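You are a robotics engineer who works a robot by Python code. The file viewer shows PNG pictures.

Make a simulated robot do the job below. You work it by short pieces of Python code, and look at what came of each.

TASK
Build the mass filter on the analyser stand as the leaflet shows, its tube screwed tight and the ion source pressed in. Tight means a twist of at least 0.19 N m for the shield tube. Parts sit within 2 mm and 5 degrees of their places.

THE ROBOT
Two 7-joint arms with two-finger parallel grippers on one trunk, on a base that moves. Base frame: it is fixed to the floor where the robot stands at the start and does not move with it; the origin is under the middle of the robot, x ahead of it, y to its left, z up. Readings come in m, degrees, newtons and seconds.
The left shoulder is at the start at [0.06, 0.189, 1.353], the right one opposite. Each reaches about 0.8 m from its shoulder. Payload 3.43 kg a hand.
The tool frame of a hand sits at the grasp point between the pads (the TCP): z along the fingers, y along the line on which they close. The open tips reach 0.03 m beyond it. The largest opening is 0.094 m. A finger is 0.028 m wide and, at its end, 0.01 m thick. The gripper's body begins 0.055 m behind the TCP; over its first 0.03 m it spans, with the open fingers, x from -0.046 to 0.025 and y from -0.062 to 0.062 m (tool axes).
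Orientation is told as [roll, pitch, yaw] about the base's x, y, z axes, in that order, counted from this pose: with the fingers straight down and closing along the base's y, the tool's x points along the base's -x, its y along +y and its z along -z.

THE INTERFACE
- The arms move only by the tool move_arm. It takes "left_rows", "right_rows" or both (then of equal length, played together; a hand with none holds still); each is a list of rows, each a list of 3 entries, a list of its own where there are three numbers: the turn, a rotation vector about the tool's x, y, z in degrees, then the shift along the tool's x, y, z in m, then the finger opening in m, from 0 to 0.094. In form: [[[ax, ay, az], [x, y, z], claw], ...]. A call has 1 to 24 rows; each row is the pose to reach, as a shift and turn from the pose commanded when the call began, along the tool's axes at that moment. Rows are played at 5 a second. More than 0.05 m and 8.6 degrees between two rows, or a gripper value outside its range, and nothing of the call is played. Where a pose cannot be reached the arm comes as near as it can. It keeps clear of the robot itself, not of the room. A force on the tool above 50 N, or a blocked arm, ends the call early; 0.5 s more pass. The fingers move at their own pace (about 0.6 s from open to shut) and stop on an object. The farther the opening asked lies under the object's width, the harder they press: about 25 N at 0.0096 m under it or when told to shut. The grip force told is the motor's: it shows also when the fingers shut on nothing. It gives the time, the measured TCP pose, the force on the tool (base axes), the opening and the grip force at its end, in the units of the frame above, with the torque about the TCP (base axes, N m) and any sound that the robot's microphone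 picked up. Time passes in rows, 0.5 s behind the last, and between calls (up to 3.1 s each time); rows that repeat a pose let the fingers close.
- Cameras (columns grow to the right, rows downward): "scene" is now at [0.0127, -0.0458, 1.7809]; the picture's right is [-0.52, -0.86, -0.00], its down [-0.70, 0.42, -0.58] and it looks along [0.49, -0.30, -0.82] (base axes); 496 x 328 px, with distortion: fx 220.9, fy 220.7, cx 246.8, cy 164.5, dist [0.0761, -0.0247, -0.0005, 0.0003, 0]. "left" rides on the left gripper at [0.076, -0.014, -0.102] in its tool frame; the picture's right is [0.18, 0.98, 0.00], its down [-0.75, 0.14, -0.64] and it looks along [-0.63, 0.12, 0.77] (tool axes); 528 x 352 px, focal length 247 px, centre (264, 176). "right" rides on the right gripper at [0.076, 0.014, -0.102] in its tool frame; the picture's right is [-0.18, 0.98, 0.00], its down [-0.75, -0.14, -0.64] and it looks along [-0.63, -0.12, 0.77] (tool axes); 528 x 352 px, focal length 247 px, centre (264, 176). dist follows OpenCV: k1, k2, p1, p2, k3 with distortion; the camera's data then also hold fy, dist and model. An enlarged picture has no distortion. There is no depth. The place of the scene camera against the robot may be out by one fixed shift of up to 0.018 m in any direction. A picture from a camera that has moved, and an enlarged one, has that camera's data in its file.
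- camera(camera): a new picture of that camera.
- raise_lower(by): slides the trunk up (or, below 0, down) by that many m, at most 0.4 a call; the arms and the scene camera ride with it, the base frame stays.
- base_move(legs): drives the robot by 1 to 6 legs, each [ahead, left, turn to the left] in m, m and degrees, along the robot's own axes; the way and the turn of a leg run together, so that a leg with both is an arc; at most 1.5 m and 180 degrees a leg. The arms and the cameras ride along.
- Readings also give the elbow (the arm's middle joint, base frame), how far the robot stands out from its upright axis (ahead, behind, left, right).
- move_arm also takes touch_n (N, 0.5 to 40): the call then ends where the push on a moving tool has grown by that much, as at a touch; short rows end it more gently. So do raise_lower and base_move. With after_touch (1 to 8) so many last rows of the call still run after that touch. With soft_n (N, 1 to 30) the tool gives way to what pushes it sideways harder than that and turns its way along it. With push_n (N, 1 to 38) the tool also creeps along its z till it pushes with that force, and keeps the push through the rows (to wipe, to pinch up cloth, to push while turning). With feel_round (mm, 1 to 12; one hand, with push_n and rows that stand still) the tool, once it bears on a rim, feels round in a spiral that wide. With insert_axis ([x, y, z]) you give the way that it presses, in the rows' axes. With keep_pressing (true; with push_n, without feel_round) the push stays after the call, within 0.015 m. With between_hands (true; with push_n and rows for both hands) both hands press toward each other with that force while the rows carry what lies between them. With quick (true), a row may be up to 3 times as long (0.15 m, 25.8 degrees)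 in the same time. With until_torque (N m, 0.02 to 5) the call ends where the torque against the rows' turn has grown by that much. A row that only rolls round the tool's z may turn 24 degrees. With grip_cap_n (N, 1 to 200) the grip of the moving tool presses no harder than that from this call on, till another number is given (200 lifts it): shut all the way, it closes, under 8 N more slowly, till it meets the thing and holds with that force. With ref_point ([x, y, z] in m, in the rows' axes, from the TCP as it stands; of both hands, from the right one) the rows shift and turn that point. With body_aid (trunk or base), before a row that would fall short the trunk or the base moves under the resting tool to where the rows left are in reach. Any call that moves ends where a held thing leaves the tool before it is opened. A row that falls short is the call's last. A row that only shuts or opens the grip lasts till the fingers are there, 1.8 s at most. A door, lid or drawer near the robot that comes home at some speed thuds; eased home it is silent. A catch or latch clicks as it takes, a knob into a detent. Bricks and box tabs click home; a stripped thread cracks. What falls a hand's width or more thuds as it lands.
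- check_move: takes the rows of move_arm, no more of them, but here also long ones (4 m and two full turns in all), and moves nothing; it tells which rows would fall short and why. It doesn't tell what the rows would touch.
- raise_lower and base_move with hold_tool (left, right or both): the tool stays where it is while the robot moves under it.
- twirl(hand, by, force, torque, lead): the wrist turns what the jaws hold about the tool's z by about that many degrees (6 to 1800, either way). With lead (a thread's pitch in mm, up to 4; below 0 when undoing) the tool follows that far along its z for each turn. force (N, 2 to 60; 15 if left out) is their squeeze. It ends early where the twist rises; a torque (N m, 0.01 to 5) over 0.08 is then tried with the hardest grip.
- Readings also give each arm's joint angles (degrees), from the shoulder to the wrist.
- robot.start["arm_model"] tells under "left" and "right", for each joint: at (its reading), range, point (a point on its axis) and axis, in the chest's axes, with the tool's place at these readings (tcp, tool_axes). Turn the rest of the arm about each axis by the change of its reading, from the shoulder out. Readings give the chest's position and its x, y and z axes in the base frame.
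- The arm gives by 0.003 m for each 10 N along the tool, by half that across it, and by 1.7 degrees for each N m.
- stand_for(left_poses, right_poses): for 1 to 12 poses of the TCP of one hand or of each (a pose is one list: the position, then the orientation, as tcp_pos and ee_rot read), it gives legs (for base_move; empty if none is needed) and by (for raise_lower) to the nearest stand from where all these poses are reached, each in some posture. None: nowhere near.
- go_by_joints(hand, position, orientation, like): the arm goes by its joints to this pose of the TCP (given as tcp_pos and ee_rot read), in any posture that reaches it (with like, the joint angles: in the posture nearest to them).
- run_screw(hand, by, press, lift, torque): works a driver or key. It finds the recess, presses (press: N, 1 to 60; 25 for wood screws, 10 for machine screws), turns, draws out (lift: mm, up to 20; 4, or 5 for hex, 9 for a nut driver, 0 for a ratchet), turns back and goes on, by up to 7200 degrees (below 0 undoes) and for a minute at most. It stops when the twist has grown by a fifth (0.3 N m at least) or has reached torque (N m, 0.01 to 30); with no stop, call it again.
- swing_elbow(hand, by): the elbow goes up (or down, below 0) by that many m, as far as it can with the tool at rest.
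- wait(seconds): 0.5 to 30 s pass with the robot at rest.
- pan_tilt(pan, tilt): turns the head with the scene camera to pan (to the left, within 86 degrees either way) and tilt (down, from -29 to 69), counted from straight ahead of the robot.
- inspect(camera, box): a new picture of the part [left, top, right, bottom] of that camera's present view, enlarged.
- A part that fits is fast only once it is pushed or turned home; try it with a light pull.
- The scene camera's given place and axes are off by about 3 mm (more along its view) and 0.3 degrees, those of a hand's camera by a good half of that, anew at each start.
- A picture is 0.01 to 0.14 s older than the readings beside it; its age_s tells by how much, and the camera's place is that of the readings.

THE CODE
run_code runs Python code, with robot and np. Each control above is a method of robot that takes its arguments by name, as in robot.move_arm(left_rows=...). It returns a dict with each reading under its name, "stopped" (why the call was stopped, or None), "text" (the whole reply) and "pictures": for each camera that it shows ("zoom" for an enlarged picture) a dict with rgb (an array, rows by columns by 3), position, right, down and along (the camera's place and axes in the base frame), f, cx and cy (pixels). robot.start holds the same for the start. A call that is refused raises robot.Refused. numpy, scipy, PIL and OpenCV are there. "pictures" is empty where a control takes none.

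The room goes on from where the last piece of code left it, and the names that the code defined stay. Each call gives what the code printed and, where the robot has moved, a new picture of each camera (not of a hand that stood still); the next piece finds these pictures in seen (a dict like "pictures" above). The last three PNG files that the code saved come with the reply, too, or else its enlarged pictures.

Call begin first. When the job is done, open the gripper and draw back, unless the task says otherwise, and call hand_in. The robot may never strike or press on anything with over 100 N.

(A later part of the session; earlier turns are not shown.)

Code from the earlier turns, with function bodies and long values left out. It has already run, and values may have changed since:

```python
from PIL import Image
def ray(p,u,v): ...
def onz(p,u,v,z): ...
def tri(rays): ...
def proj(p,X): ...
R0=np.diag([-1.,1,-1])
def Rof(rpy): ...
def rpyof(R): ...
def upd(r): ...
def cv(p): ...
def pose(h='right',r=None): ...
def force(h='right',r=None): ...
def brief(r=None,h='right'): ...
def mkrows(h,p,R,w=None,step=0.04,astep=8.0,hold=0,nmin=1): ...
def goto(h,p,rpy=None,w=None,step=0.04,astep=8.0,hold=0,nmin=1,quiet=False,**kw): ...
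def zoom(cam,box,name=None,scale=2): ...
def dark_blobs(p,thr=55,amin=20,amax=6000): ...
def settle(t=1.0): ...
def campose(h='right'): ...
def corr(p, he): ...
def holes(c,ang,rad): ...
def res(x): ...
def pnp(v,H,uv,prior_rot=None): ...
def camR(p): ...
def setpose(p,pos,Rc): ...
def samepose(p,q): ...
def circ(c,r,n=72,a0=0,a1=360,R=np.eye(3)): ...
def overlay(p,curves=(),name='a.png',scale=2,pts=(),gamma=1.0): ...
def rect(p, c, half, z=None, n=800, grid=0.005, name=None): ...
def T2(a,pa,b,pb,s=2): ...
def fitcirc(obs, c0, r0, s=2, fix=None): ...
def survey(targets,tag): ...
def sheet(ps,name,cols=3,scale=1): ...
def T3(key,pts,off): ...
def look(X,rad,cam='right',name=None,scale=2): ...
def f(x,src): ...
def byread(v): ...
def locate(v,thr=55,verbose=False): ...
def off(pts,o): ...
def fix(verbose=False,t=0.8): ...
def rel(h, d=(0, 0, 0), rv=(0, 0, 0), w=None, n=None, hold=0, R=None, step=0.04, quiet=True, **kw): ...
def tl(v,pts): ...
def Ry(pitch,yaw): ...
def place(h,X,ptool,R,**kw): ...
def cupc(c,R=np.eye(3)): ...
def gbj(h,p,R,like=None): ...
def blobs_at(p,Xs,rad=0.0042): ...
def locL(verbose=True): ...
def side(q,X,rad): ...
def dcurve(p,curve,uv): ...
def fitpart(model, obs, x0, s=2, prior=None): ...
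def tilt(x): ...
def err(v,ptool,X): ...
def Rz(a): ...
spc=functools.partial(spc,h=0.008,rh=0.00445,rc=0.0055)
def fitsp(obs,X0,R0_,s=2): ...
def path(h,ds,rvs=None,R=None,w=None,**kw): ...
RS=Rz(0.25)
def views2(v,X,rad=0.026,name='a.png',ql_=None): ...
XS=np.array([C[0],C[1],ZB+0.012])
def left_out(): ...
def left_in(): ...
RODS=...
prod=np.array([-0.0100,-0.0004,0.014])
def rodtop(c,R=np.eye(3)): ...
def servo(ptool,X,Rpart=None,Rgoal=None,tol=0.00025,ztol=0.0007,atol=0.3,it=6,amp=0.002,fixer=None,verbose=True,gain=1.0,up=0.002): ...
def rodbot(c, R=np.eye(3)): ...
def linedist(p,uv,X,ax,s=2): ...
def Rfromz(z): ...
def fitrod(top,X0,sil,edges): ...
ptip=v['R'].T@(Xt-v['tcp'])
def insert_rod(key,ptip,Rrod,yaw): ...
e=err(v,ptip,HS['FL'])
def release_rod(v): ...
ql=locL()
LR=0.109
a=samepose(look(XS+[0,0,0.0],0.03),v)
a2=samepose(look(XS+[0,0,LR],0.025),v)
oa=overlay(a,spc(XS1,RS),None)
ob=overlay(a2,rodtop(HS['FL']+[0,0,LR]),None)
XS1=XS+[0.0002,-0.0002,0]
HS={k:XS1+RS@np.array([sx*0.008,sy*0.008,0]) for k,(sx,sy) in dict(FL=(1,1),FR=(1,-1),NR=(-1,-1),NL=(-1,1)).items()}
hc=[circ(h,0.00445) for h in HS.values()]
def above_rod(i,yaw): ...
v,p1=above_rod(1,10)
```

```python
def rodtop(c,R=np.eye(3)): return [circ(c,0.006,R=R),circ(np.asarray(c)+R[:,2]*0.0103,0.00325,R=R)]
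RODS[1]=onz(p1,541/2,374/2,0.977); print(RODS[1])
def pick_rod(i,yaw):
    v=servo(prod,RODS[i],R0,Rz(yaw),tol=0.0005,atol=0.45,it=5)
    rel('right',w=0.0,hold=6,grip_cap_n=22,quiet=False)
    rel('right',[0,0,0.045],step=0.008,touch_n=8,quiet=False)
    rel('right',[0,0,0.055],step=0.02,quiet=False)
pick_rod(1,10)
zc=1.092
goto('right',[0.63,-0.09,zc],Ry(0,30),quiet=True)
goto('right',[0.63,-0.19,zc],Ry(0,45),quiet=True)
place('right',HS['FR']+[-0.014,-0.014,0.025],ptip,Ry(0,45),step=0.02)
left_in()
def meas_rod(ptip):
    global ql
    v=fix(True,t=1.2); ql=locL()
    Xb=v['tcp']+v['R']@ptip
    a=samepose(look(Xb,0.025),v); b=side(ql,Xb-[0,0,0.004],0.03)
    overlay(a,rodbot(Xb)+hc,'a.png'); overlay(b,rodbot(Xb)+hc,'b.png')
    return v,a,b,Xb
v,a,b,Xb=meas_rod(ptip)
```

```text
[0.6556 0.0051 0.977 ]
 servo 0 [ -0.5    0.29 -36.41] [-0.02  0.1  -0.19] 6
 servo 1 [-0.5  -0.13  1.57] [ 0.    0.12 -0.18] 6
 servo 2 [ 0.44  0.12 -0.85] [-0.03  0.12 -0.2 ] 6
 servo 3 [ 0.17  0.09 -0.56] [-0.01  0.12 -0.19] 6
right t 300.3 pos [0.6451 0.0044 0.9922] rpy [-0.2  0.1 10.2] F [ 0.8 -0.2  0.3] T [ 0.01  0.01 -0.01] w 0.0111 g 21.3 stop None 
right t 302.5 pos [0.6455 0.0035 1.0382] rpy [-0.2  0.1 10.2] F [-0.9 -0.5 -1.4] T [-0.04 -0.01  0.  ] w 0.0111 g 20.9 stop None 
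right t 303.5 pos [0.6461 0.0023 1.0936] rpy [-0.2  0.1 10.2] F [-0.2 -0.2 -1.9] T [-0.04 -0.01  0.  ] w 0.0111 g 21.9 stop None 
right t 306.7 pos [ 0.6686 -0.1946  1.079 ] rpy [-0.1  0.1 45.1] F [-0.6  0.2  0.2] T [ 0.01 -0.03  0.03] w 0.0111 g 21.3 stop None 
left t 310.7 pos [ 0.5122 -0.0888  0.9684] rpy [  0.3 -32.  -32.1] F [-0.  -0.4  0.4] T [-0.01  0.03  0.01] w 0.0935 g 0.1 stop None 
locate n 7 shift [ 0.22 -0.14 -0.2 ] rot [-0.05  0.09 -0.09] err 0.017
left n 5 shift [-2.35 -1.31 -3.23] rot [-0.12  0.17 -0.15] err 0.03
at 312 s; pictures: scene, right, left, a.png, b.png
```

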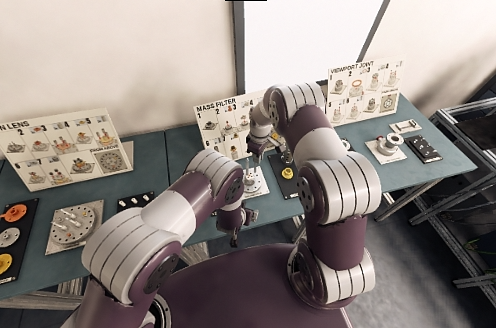

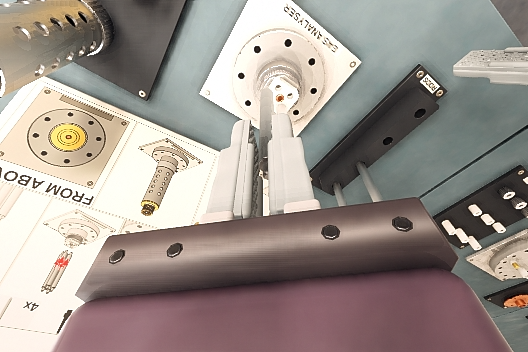

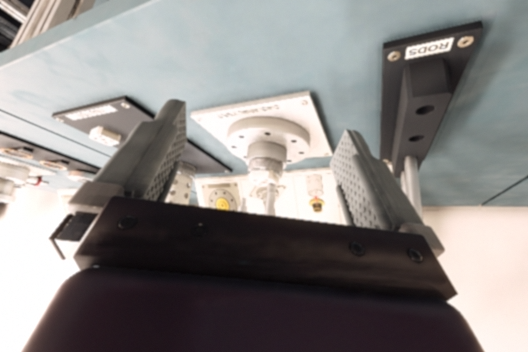

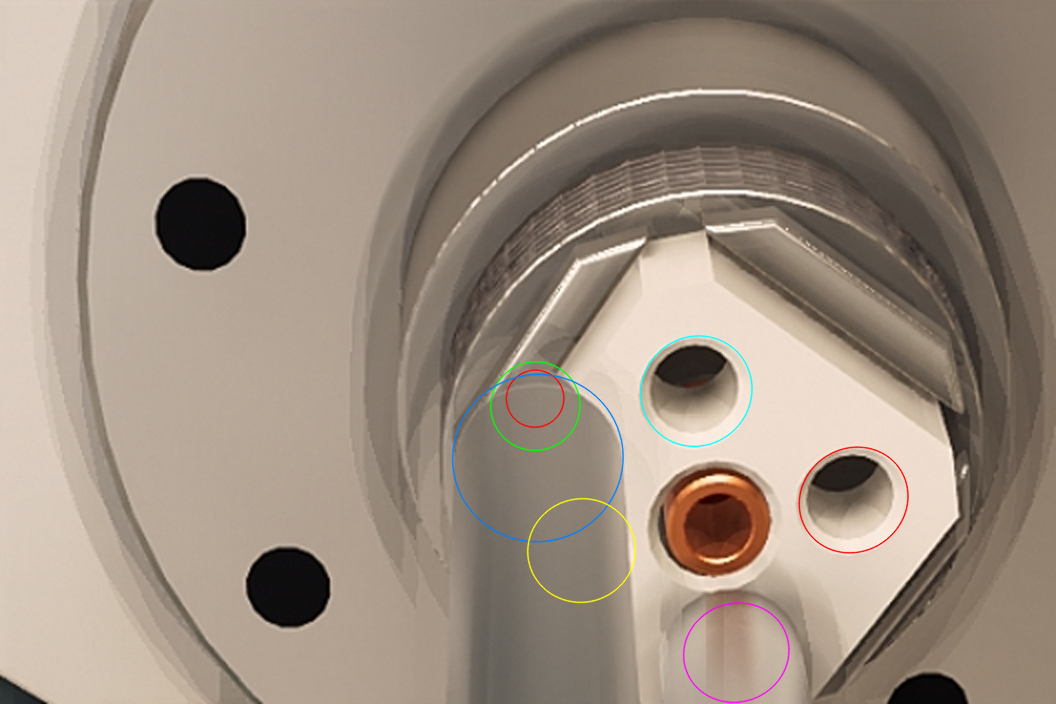

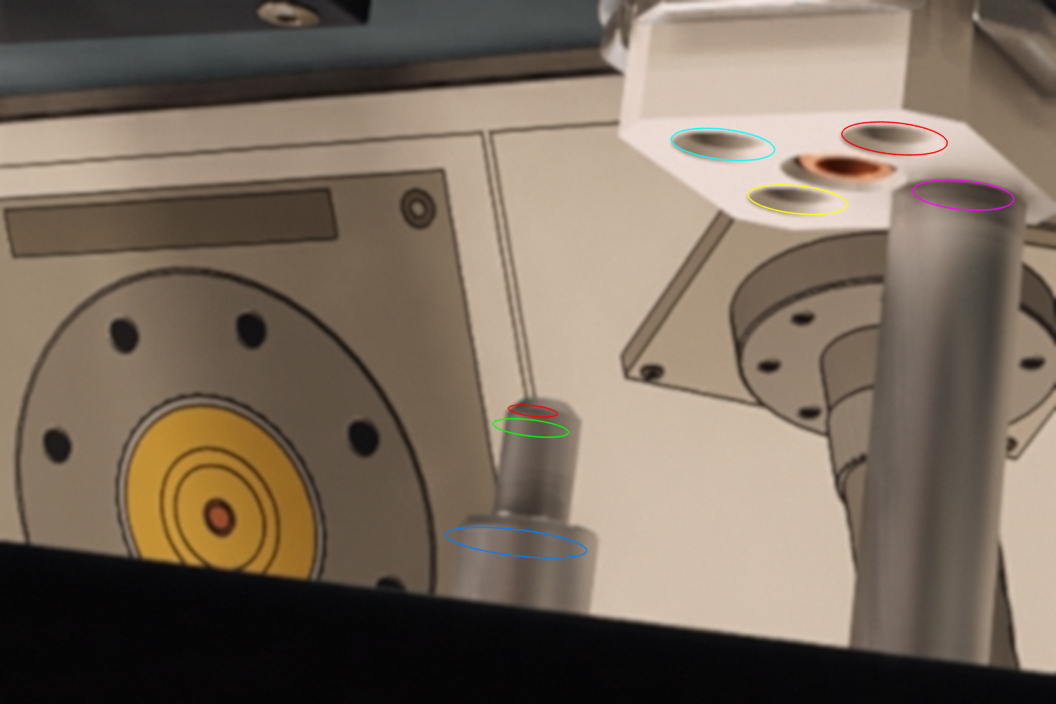

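```python
def refit(v,Xb,sil,edges):
    top=v['tcp']+v['R']@prod
    Xt,e=fitrod(top,Xb,sil,edges); pt=v['R'].T@(Xt-v['tcp']); print(pt*1000,e,'tilt',np.degrees(((top-Xt)/np.linalg.norm(top-Xt))[:2]))
    return pt,v['R'].T@Rfromz(top-Xt)
ptip,Rrod=refit(v,Xb,[(b,0.00325,[(502,450),(578,452)]),(b,0.006,[(457,550),(597,560)]),(a,0.006,[(451,470),(449,690),(625,470),(638,690)])],[(b,0,(543,398)),(b,2,(527,515)),(a,2,(537,384))])
rel('right',err(v,ptip,HS['FR']+[-0.002,-0.002,0.014]),step=0.006,R=v['R'])
def servo_lo(ptip,H):
    return servo(ptip,H+[0,0,0.003],tol=0.0005,ztol=0.001,it=5,amp=0.0013)
def insert_rod(key,ptip,Rrod):
    H=HS[key]
    v=servo_lo(ptip,H)
    print('tilt',np.degrees((v['R']@Rrod)[:2,2]))
    e=err(v,ptip,H)
    rel('right',[e[0]*0.5,e[1]*0.5,e[2]-0.005],n=5,touch_n=4,R=v['R'],quiet=False)
    v=fix(); e=err(v,ptip,H); print(e*1000); brief()
    return v,e
v,e=insert_rod('FR',ptip,Rrod)
a,b=views2(v,HS['FR']+[0,0,0.005],0.022)
```

```text
[-10.2303  -0.4673 135.3704] [ 0.01 -0.04 -0.1  -0.03  0.15 -0.14  0.14 -0.08 -0.29  0.28  0.02] tilt [ 0.2031 -0.4772]
 servo 0 [  3.04   1.81 -10.83] [0. 0. 0.] 7
 servo 1 [ 0.73  0.55 -0.33] [0. 0. 0.] 7
 servo 2 [-0.42  0.4  -0.21] [0. 0. 0.] 7
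 servo 3 [-0.54 -0.21  0.62] [0. 0. 0.] 7
 servo 4 [-0.01  0.12 -0.06] [0. 0. 0.] 7
tilt [ 0.1993 -0.4618]
right t 328.0 pos [ 0.6816 -0.18    1.0516] rpy [ 0.4 -0.1 45. ] F [-0.2 -0.1 -1.3] T [ 0.09 -0.03 -0.03] w 0.0111 g 21.0 stop None 
[0.2688 0.6557 4.7617]
right t 328.8 pos [ 0.6819 -0.18    1.0513] rpy [ 0.3  0.  45.2] F [ 0.4  0.8 -0.3] T [ 0.11 -0.02 -0.02] w 0.0111 g 21.4 stop None
at 329 s; pictures: scene, right, a.png
```

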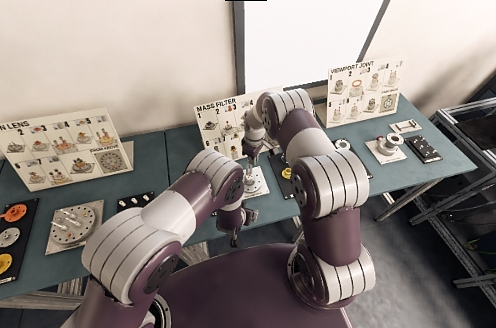

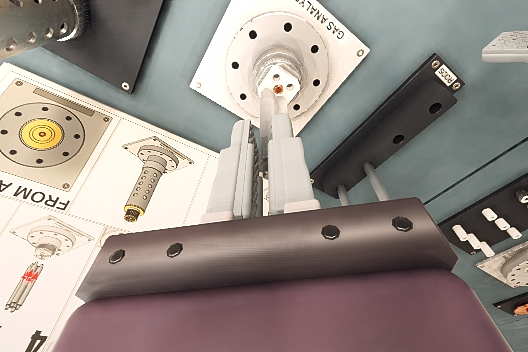

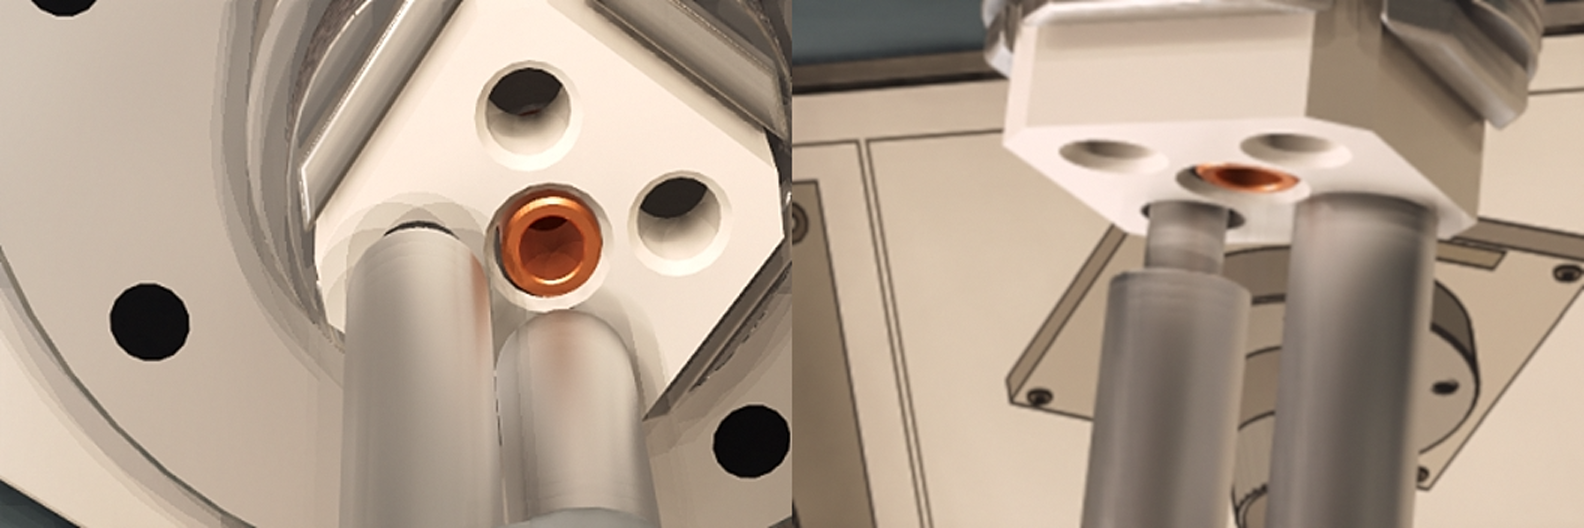

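```python
def seat_rod(key,v,e):
    rel('right',[e[0]*0.6,e[1]*0.6,e[2]-0.0128],n=8,touch_n=4,R=v['R'],quiet=False)
    v=fix(); e=err(v,ptip,HS[key]); print(e*1000); brief()
    a,b=views2(v,HS[key]+[0,0,0.005],0.022,name='c.png')
    return v,e
def check_rods(keys):
    global ql
    v=fix(True)
    a=samepose(look(XS,0.03),v); a2=samepose(look(XS+[0,0,LR],0.025),v)
    overlay(a,spc(XS1,RS),'a.png'); overlay(a2,sum([rodtop(HS[k]+[0,0,LR]) for k in keys],[]),'b.png')
    return v,a,a2
v,e=seat_rod('FR',v,e)
if e[2]>0.0102:
    release_rod(v); v,a,a2=check_rods(['FL','FR'])
```

```text
right t 331.3 pos [ 0.6816 -0.1789  1.0449] rpy [ 0.3  0.3 45.1] F [-0.3 -0.6  0.5] T [-0.05  0.08 -0.03] w 0.0111 g 21.4 stop stopped in row 8 (right hand): the force on the tool changed by as much as was asked; the commanded pose now lies on the row's line, as far along as the tool got 
[ 0.0839  0.1139 11.0659]
right t 332.1 pos [ 0.6816 -0.1794  1.0449] rpy [ 0.4  0.2 45.2] F [-0.9  1.6  0.8] T [0.05 0.02 0.02] w 0.0111 g 21.3 stop None 
right t 333.2 pos [ 0.6818 -0.179   1.0448] rpy [-0.  -0.1 45.2] F [0.2 0.3 0. ] T [-0.    0.01  0.  ] w 0.0222 g 0.1 stop None 
locate n 7 shift [-0.15 -0.75 -0.25] rot [-0.01  0.01  0.01] err 0.008
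at 336 s; pictures: scene, right, c.png, a.png, b.png
```

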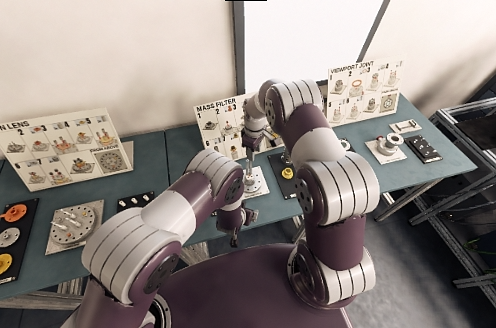

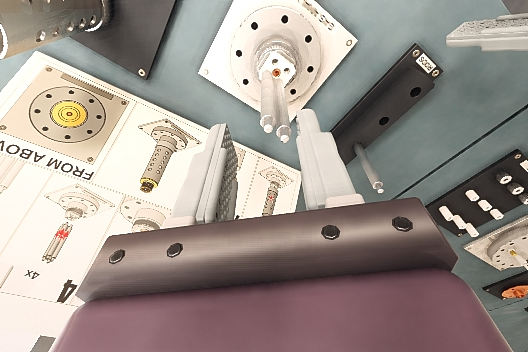

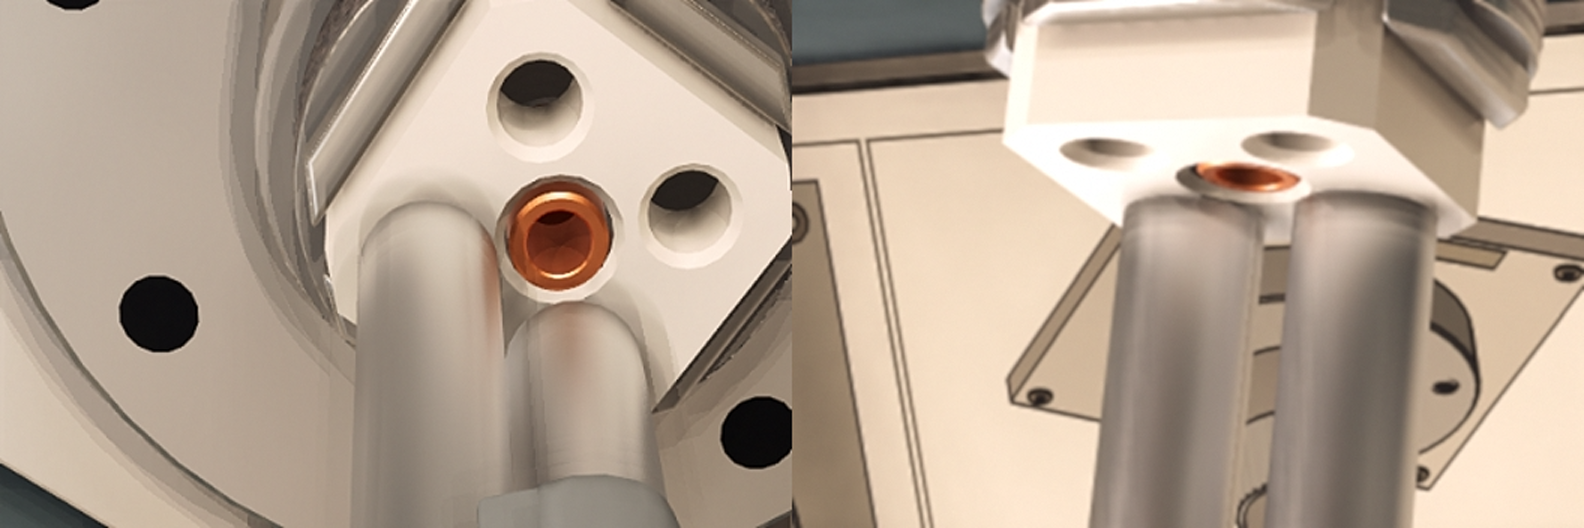

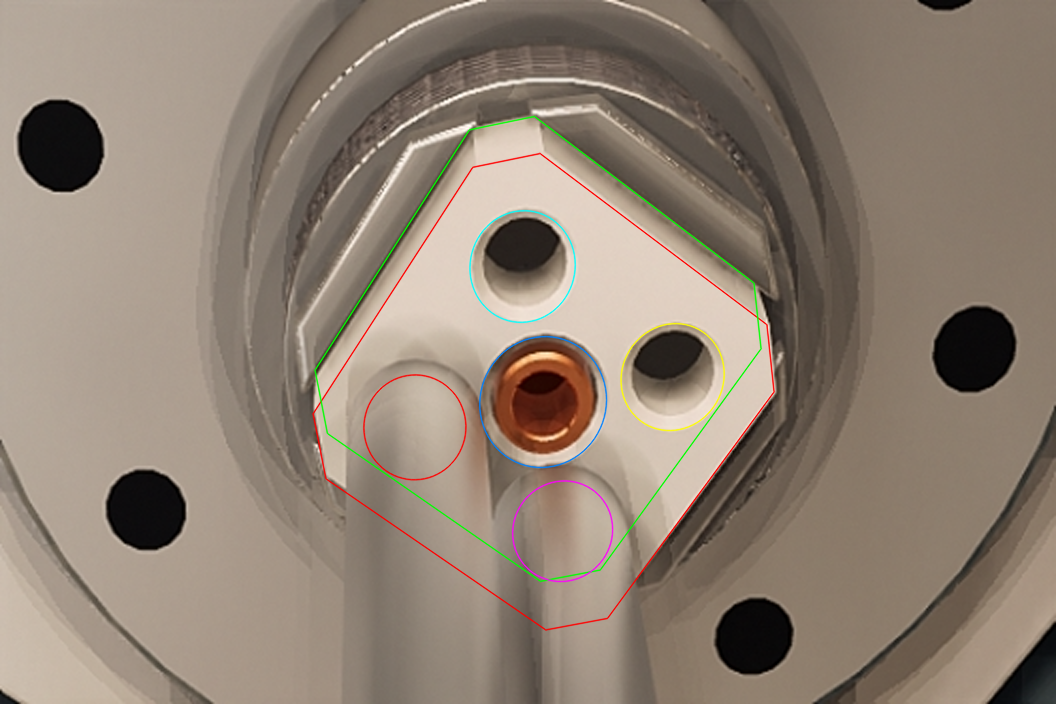

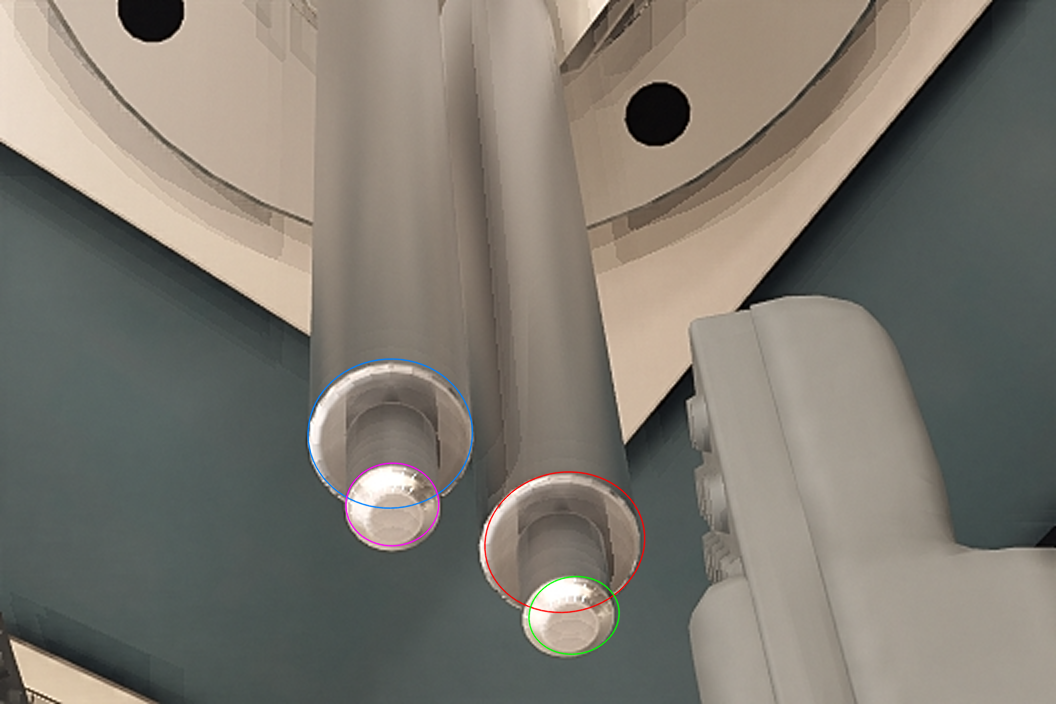

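```python
LR=0.110
left_out()
v,p1=above_rod(2,-10)
```

```text
left t 339.0 pos [0.4994 0.2415 1.1196] rpy [ -0.4 -37.9   0. ] F [-0.9  0.2  0.8] T [-0.03 -0.04  0.01] w 0.0935 g 0.0 stop None 
right t 344.0 pos [0.6955 0.0098 1.0246] rpy [  0.2   0.3 -10.1] F [ 0.3 -0.7 -0.8] T [0.03 0.01 0.  ] w 0.0265 g 0.0 stop None 
locate n 6 shift [-0.45 -0.62 -0.58] rot [-0.04 -0.07  0.04] err 0.011
at 345 s; pictures: scene, right, left, a.png
```

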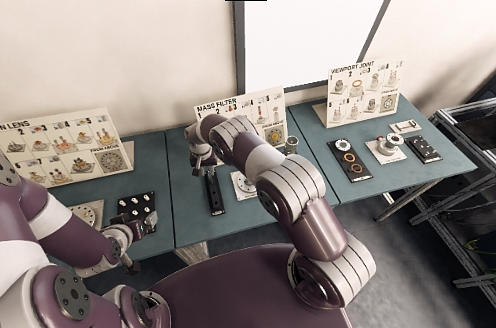

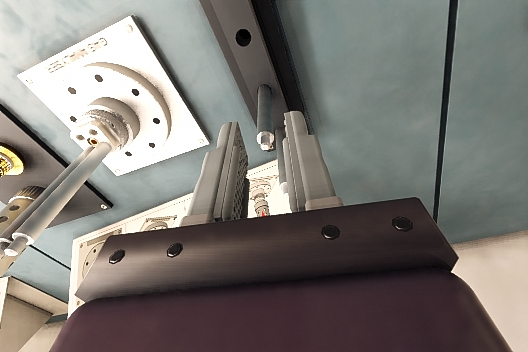

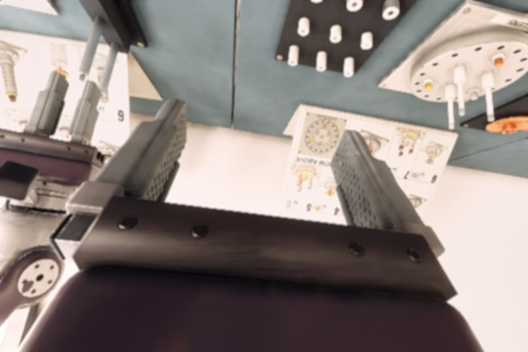

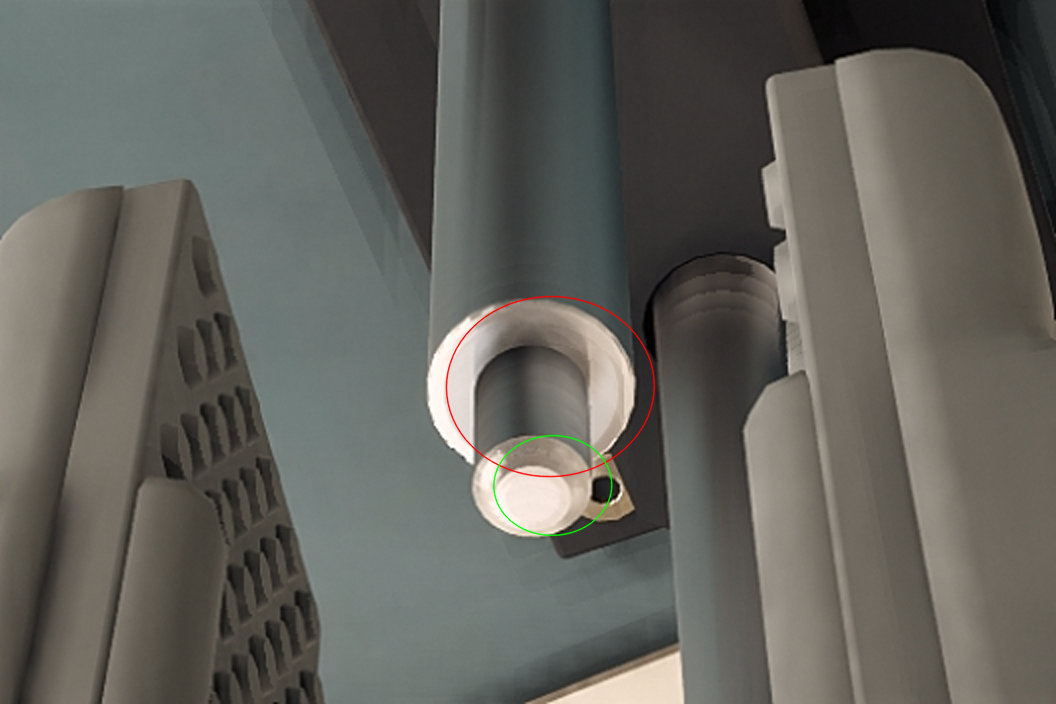

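```python
RODS[2]=onz(p1,531/2,387/2,0.977); print(RODS[2])
pick_rod(2,-10)
goto('right',[0.63,-0.07,zc],Ry(0,20),quiet=True)
goto('right',[0.625,-0.19,zc],Ry(0,45),quiet=True)
place('right',HS['NR']+[-0.008,-0.008,0.018],ptip,Ry(0,45),step=0.02)
left_in()
v,a,b,Xb=meas_rod(ptip)
```

```text
[0.7055 0.0052 0.977 ]
 servo 0 [  1.09  -2.13 -33.53] [-0.29 -0.07  0.19] 6
 servo 1 [-1.07 -0.33  0.27] [-0.3  -0.09  0.2 ] 6
 servo 2 [ 0.26 -0.07  0.06] [-0.29 -0.09  0.19] 6
right t 353.6 pos [0.696  0.0076 0.9909] rpy [ 0.1  0.1 -9.7] F [-0.3  0.3 -0.1] T [-0.03 -0.03  0.01] w 0.0112 g 21.1 stop None 
right t 355.8 pos [0.6961 0.0065 1.0371] rpy [ 0.1  0.1 -9.7] F [ 0.1 -0.3 -1.9] T [ 0.02 -0.   -0.02] w 0.0112 g 21.0 stop None 
right t 356.8 pos [0.6941 0.0078 1.0928] rpy [ 0.1  0.1 -9.7] F [ 0.2  0.6 -1.5] T [ 0.04  0.07 -0.01] w 0.0112 g 20.8 stop None 
right t 361.1 pos [ 0.6583 -0.1862  1.072 ] rpy [-0.3  0.4 44.8] F [-0.7  0.6 -1. ] T [-0.04 -0.01 -0.03] w 0.0112 g 20.9 stop None 
left t 364.5 pos [ 0.5121 -0.0872  0.9691] rpy [ -0.3 -31.9 -31.7] F [ 0.1 -0.3  0.2] T [ 0.   -0.03  0.01] w 0.0935 g 0.0 stop None 
locate n 6 shift [1.12 0.23 0.77] rot [0.01 0.03 0.01] err 0.005
left n 5 shift [-3.55 -1.88 -1.8 ] rot [-0.1   0.06 -0.12] err 0.026
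at 366 s; pictures: scene, right, left, a.png, b.png
```

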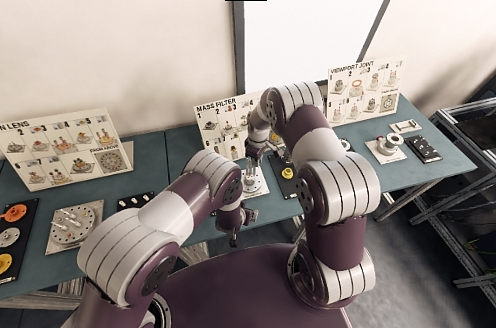

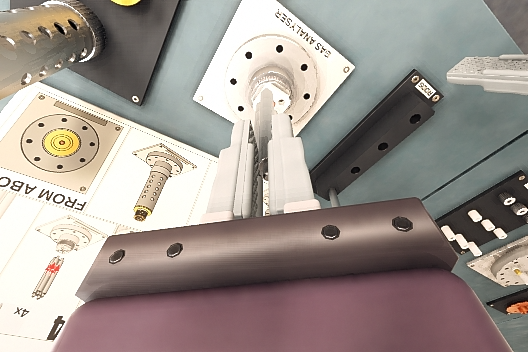

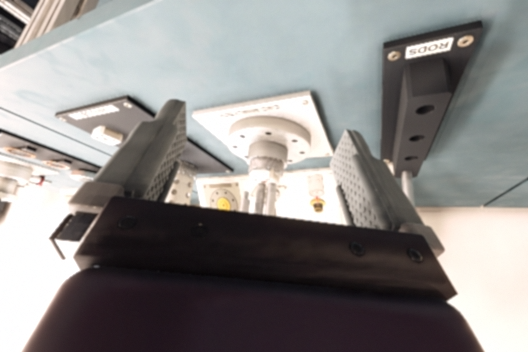

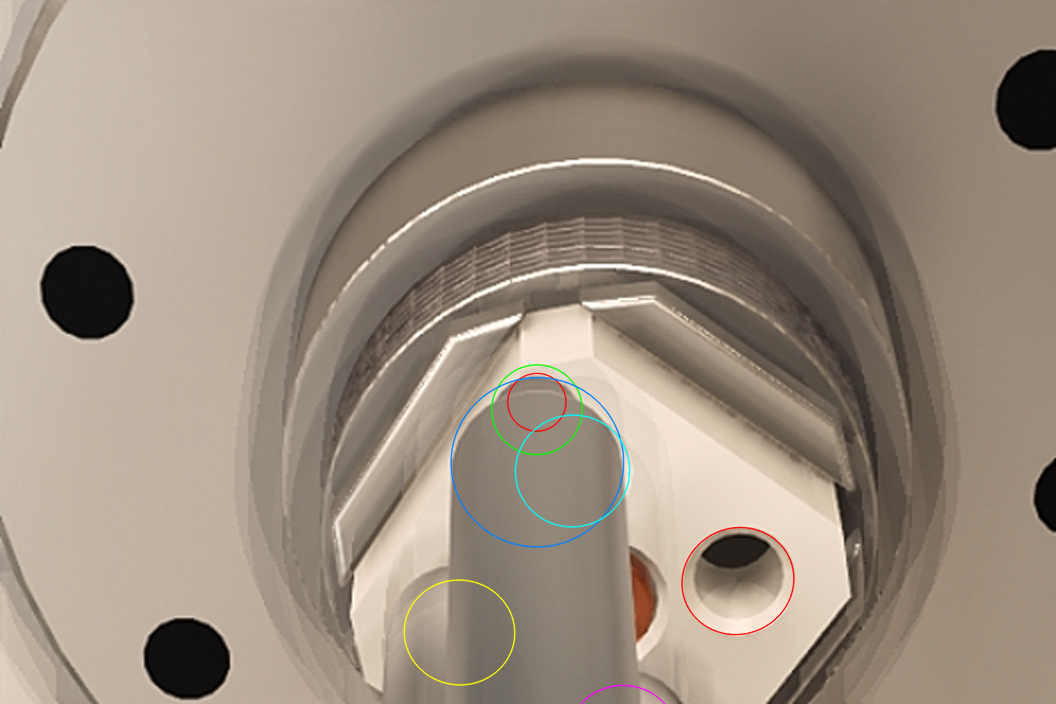

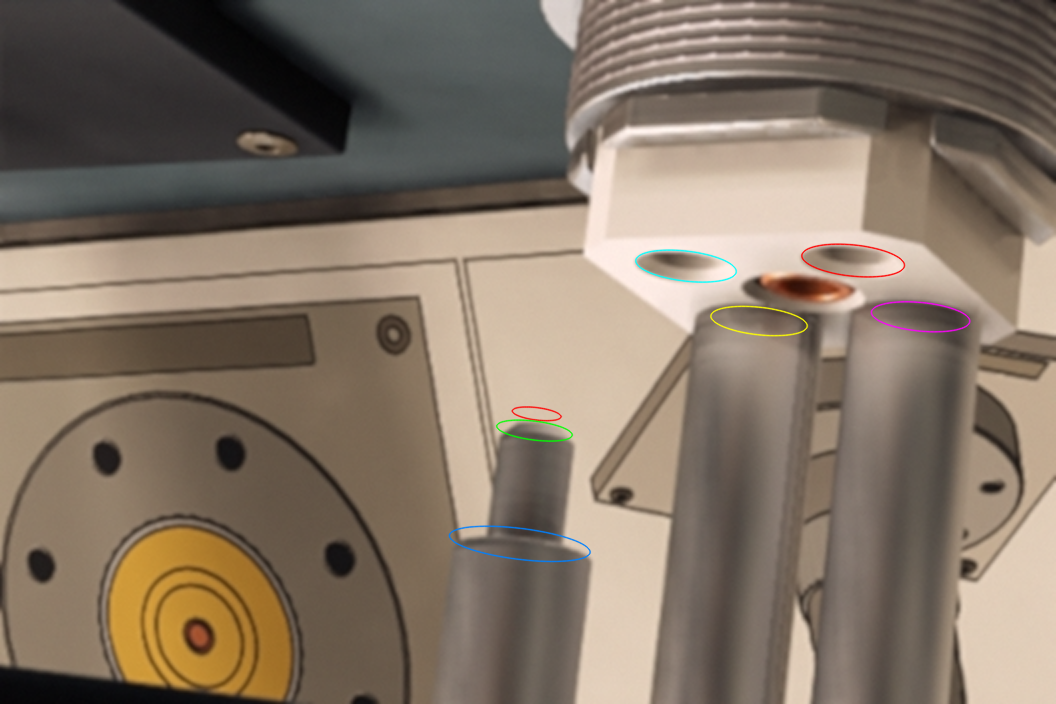

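```python
ptip,Rrod=refit(v,Xb,[(b,0.00325,[(495,475),(571,477)]),(b,0.006,[(451,570),(590,585),(437,690),(577,690)]),(a,0.006,[(450,490),(448,680),(626,490),(639,680)])],[(b,0,(537,420)),(b,2,(522,535)),(a,2,(537,390)),(a,1,(537,378))])
rel('right',err(v,ptip,HS['NR']+[-0.001,-0.001,0.014]),step=0.006,R=v['R'])
v,e=insert_rod('NR',ptip,Rrod)
a,b=views2(v,HS['NR']+[0,0,0.005],0.022)
```

```text
[-10.8244  -0.654  135.0796] [ 0.12 -0.17 -0.01 -0.17 -0.2  -0.18  0.03 -0.18  0.06 -0.03 -0.38 -0.23 -0.17 -0.22] tilt [-0.3714  0.1573]
 servo 0 [  1.29   0.1  -10.97] [0. 0. 0.] 6
 servo 1 [-1.28 -0.96  0.29] [0. 0. 0.] 6
 servo 2 [ 0.61 -0.54 -0.52] [0. 0. 0.] 6
 servo 3 [-0.1   1.32 -0.42] [0. 0. 0.] 6
 servo 4 [ 0.08 -0.01  0.34] [0. 0. 0.] 6
tilt [-0.3933  0.149 ]
right t 380.7 pos [ 0.6652 -0.1789  1.0513] rpy [-0.2  0.2 44.9] F [ 0.1  1.2 -0.2] T [0.06 0.01 0.  ] w 0.0112 g 20.8 stop None 
[0.2548 0.1975 4.905 ]
right t 381.5 pos [ 0.6651 -0.1789  1.0516] rpy [-0.2  0.2 44.9] F [ 0.   1.  -0.8] T [ 0.05 -0.01  0.01] w 0.0112 g 20.6 stop None
at 382 s; pictures: scene, right, a.png
```

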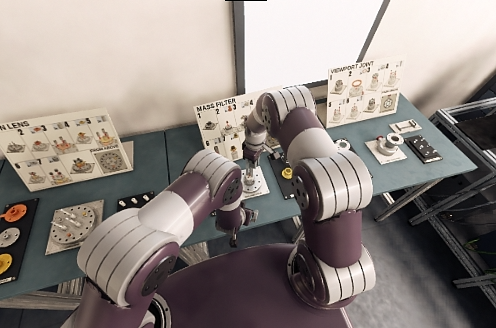

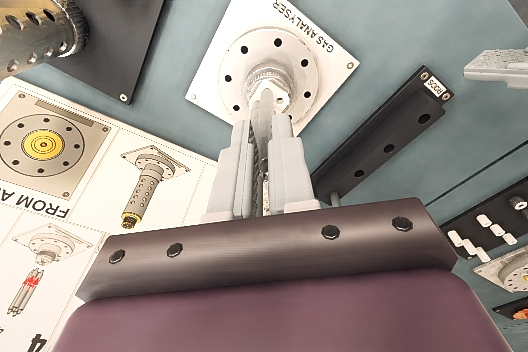

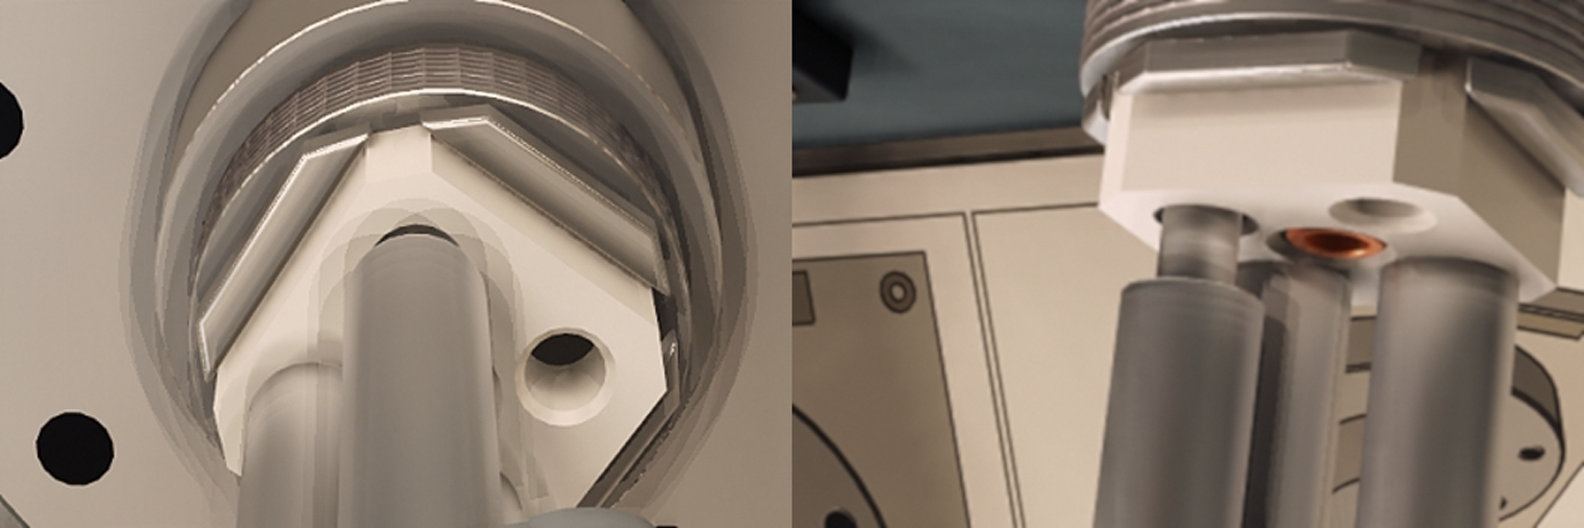

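```python
v,e=seat_rod('NR',v,e)
if e[2]>0.0102:
    release_rod(v); v,a,a2=check_rods(['FL','FR','NR'])
```

```text
right t 383.3 pos [ 0.665  -0.179   1.0443] rpy [-0.1  0.  44.8] F [0.  0.  1.6] T [0.05 0.08 0.01] w 0.0112 g 20.1 stop None 
[-0.1952 -0.6467 11.7052]
right t 384.1 pos [ 0.6651 -0.1789  1.0443] rpy [-0.2  0.1 44.8] F [-0.2  0.   1.1] T [0.02 0.05 0.03] w 0.0112 g 20.5 stop None 
right t 385.3 pos [ 0.6651 -0.1797  1.0424] rpy [-0.1  0.1 44.8] F [-0.2  0.7 -0.6] T [ 0.03 -0.04  0.  ] w 0.0221 g 0.1 stop None 
locate n 7 shift [-0.   -0.94 -0.21] rot [ 0.01 -0.01  0.07] err 0.009
at 388 s; pictures: scene, right, c.png, a.png, b.png
```

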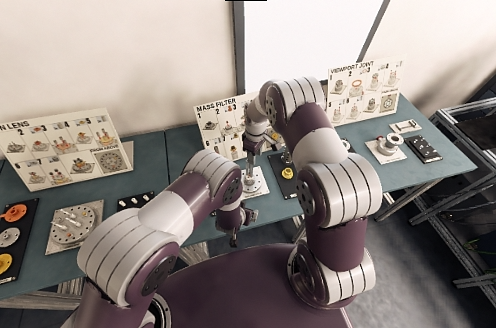

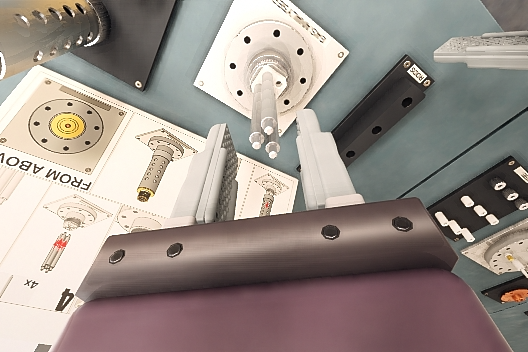

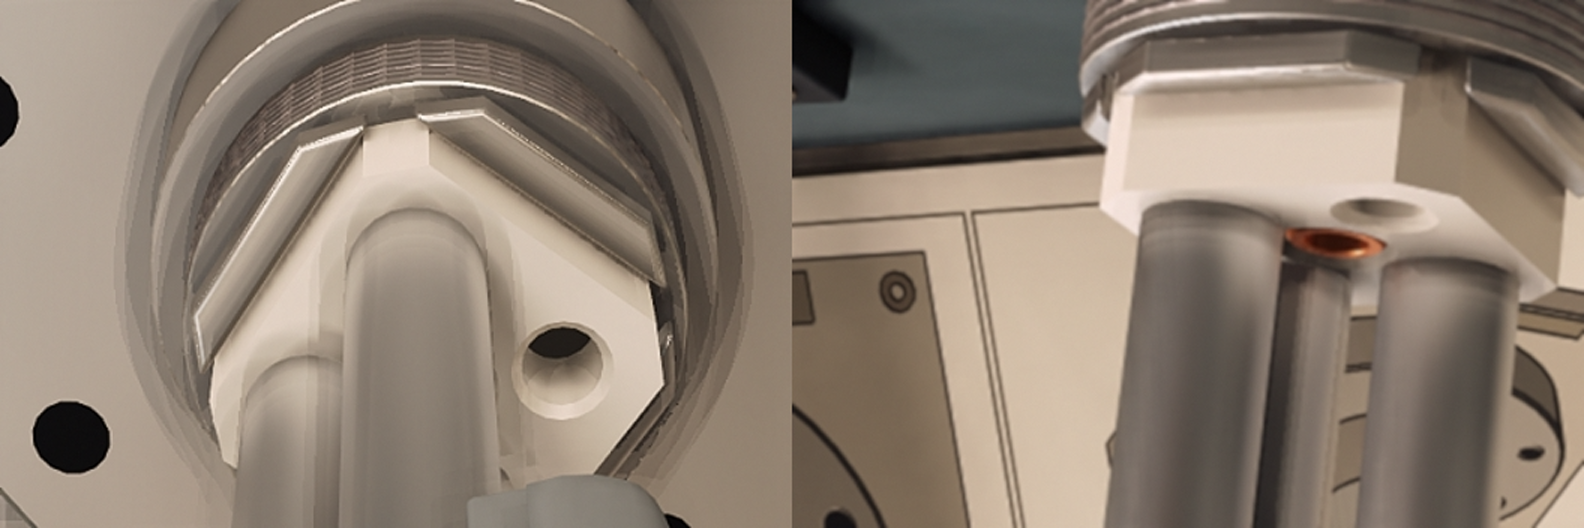

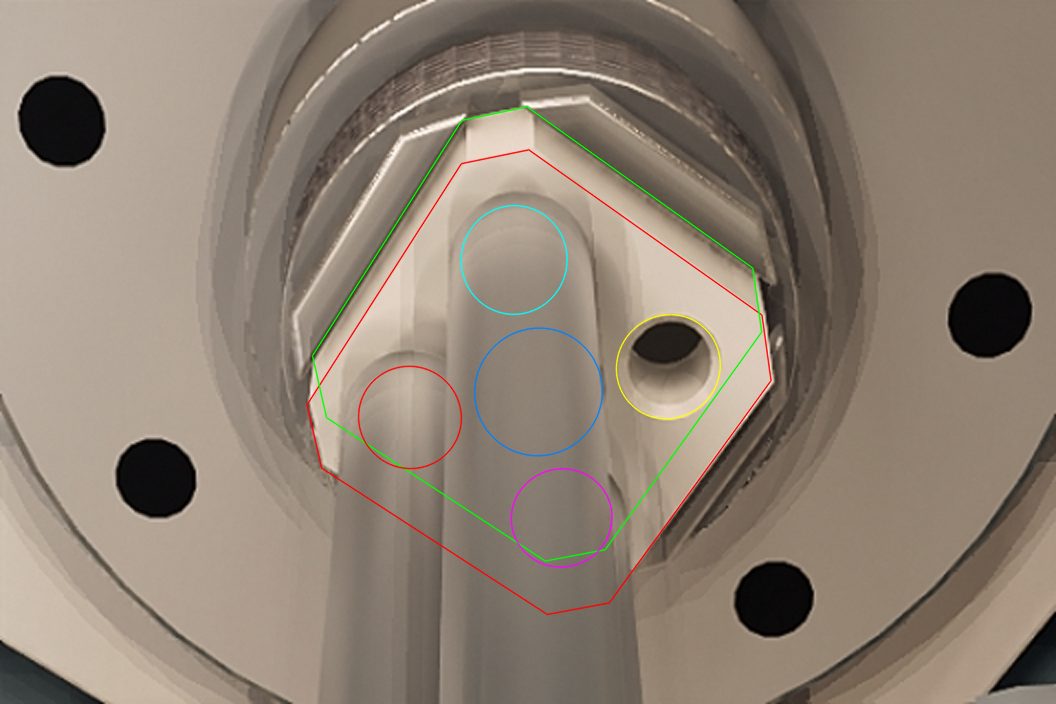

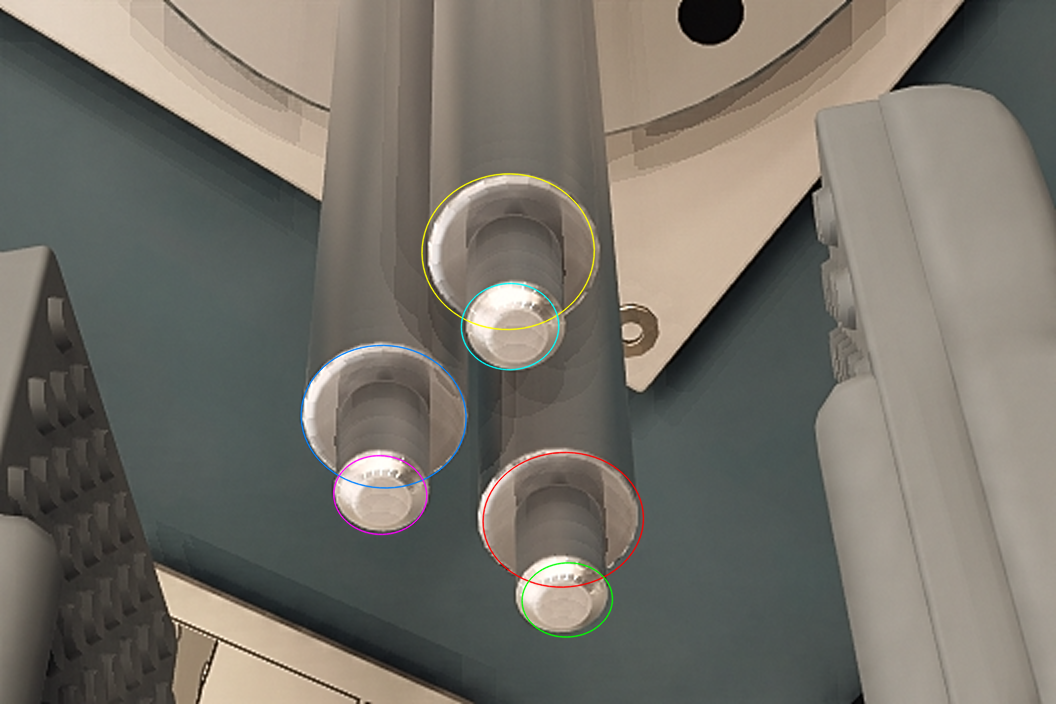

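```python
left_out()
RODS[3]=np.array([0.7556,0.0056,0.977])
v,p1=above_rod(3,-35)
```

```text
left t 391.9 pos [0.4991 0.2408 1.119 ] rpy [  0.1 -38.2  -0.3] F [ 0.6 -0.3 -1.9] T [0.02 0.04 0.01] w 0.0935 g 0.1 stop None 
right t 397.6 pos [0.7498 0.0134 1.0247] rpy [ -0.1  -0.4 -35. ] F [-0.1 -0.7  1. ] T [-0.02 -0.04  0.02] w 0.0264 g 0.0 stop None 
locate n 6 shift [-0.26 -0.87  0.09] rot [ 0.1   0.08 -0.08] err 0.019
at 398 s; pictures: scene, right, left, a.png
```

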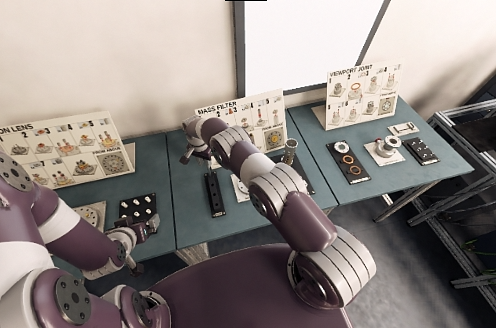

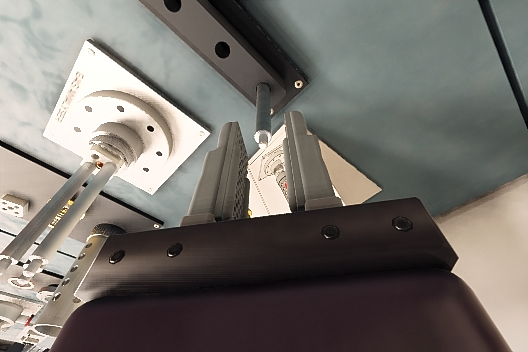

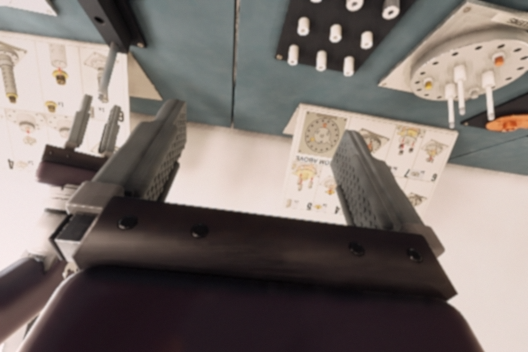

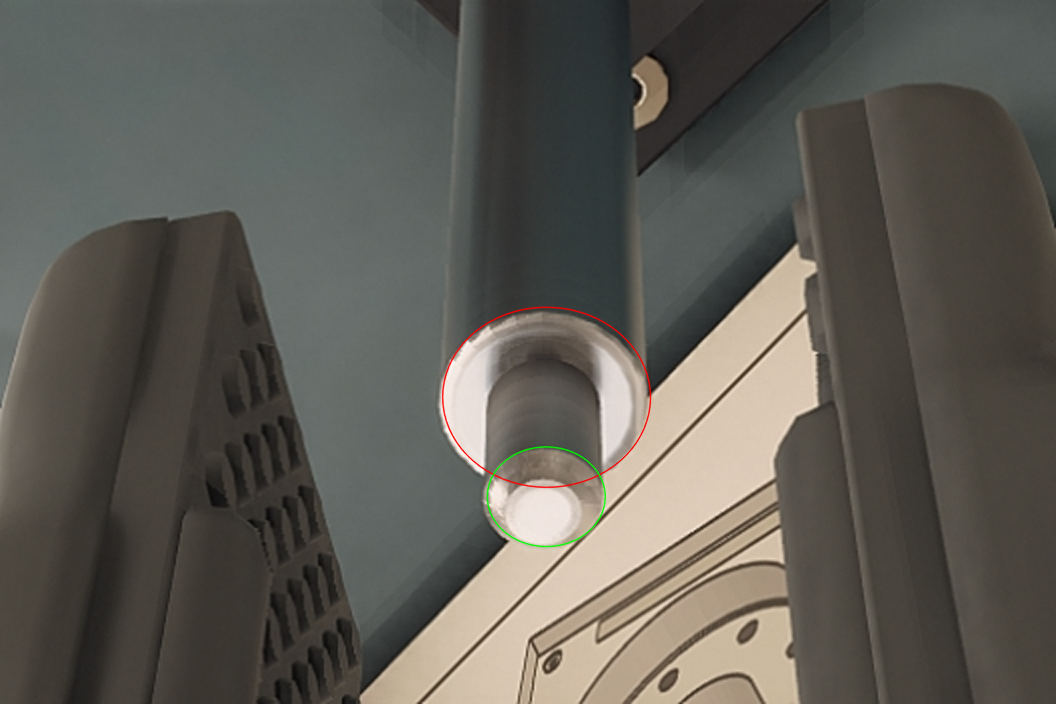

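```python
RODS[3]=onz(p1,544/2,399/2,0.977); print(RODS[3])
prod=np.array([-0.0104,-0.0004,0.014])
pick_rod(3,-35)
goto('right',[0.66,-0.04,zc],Ry(0,-45),quiet=True)
goto('right',[0.635,-0.12,zc],Ry(0,-45),quiet=True)
place('right',HS['NL']+[-0.009,0.009,0.018],ptip,Ry(0,-45),step=0.015)
left_in()
v,a,b,Xb=meas_rod(ptip)
```

```text
[0.7555 0.0055 0.977 ]
 servo 0 [ -2.4   -2.1  -32.44] [ 0.23  0.2  -0.11] 5
 servo 1 [ 1.41 -0.16 -1.09] [ 0.24  0.2  -0.11] 5
 servo 2 [0.15 0.42 0.05] [ 0.22  0.19 -0.1 ] 5
right t 407.7 pos [0.7459 0.0113 0.9896] rpy [ -0.1  -0.3 -35. ] F [ 0.1  1.5 -0.2] T [ 0.07 -0.02  0.02] w 0.0111 g 20.6 stop None 
right t 409.9 pos [0.7465 0.0113 1.0363] rpy [ -0.2  -0.4 -35. ] F [-0.3  0.1 -0.5] T [0.02 0.02 0.03] w 0.0111 g 21.2 stop None 
right t 411.0 pos [0.7455 0.0099 1.0926] rpy [ -0.2  -0.3 -35. ] F [-0.  -1.3 -0.4] T [ 0.    0.   -0.01] w 0.0111 g 20.8 stop None 
right t 414.5 pos [ 0.6567 -0.1402  1.0754] rpy [ -0.1   0.1 -45.2] F [ 0.5  1.2 -1.1] T [-0.01  0.02  0.02] w 0.0111 g 21.2 stop None 
left t 418.0 pos [ 0.5141 -0.087   0.97  ] rpy [ -0.2 -31.9 -32.1] F [-0.5 -0.6  0.2] T [ 0.03 -0.03  0.01] w 0.0935 g 0.1 stop None 
locate n 6 shift [-0.43  0.08 -0.12] rot [0.03 0.   0.04] err 0.008
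left n 5 shift [-1.72 -1.59 -2.22] rot [-0.13  0.13 -0.11] err 0.025
at 419 s; pictures: scene, right, left, a.png, b.png
```

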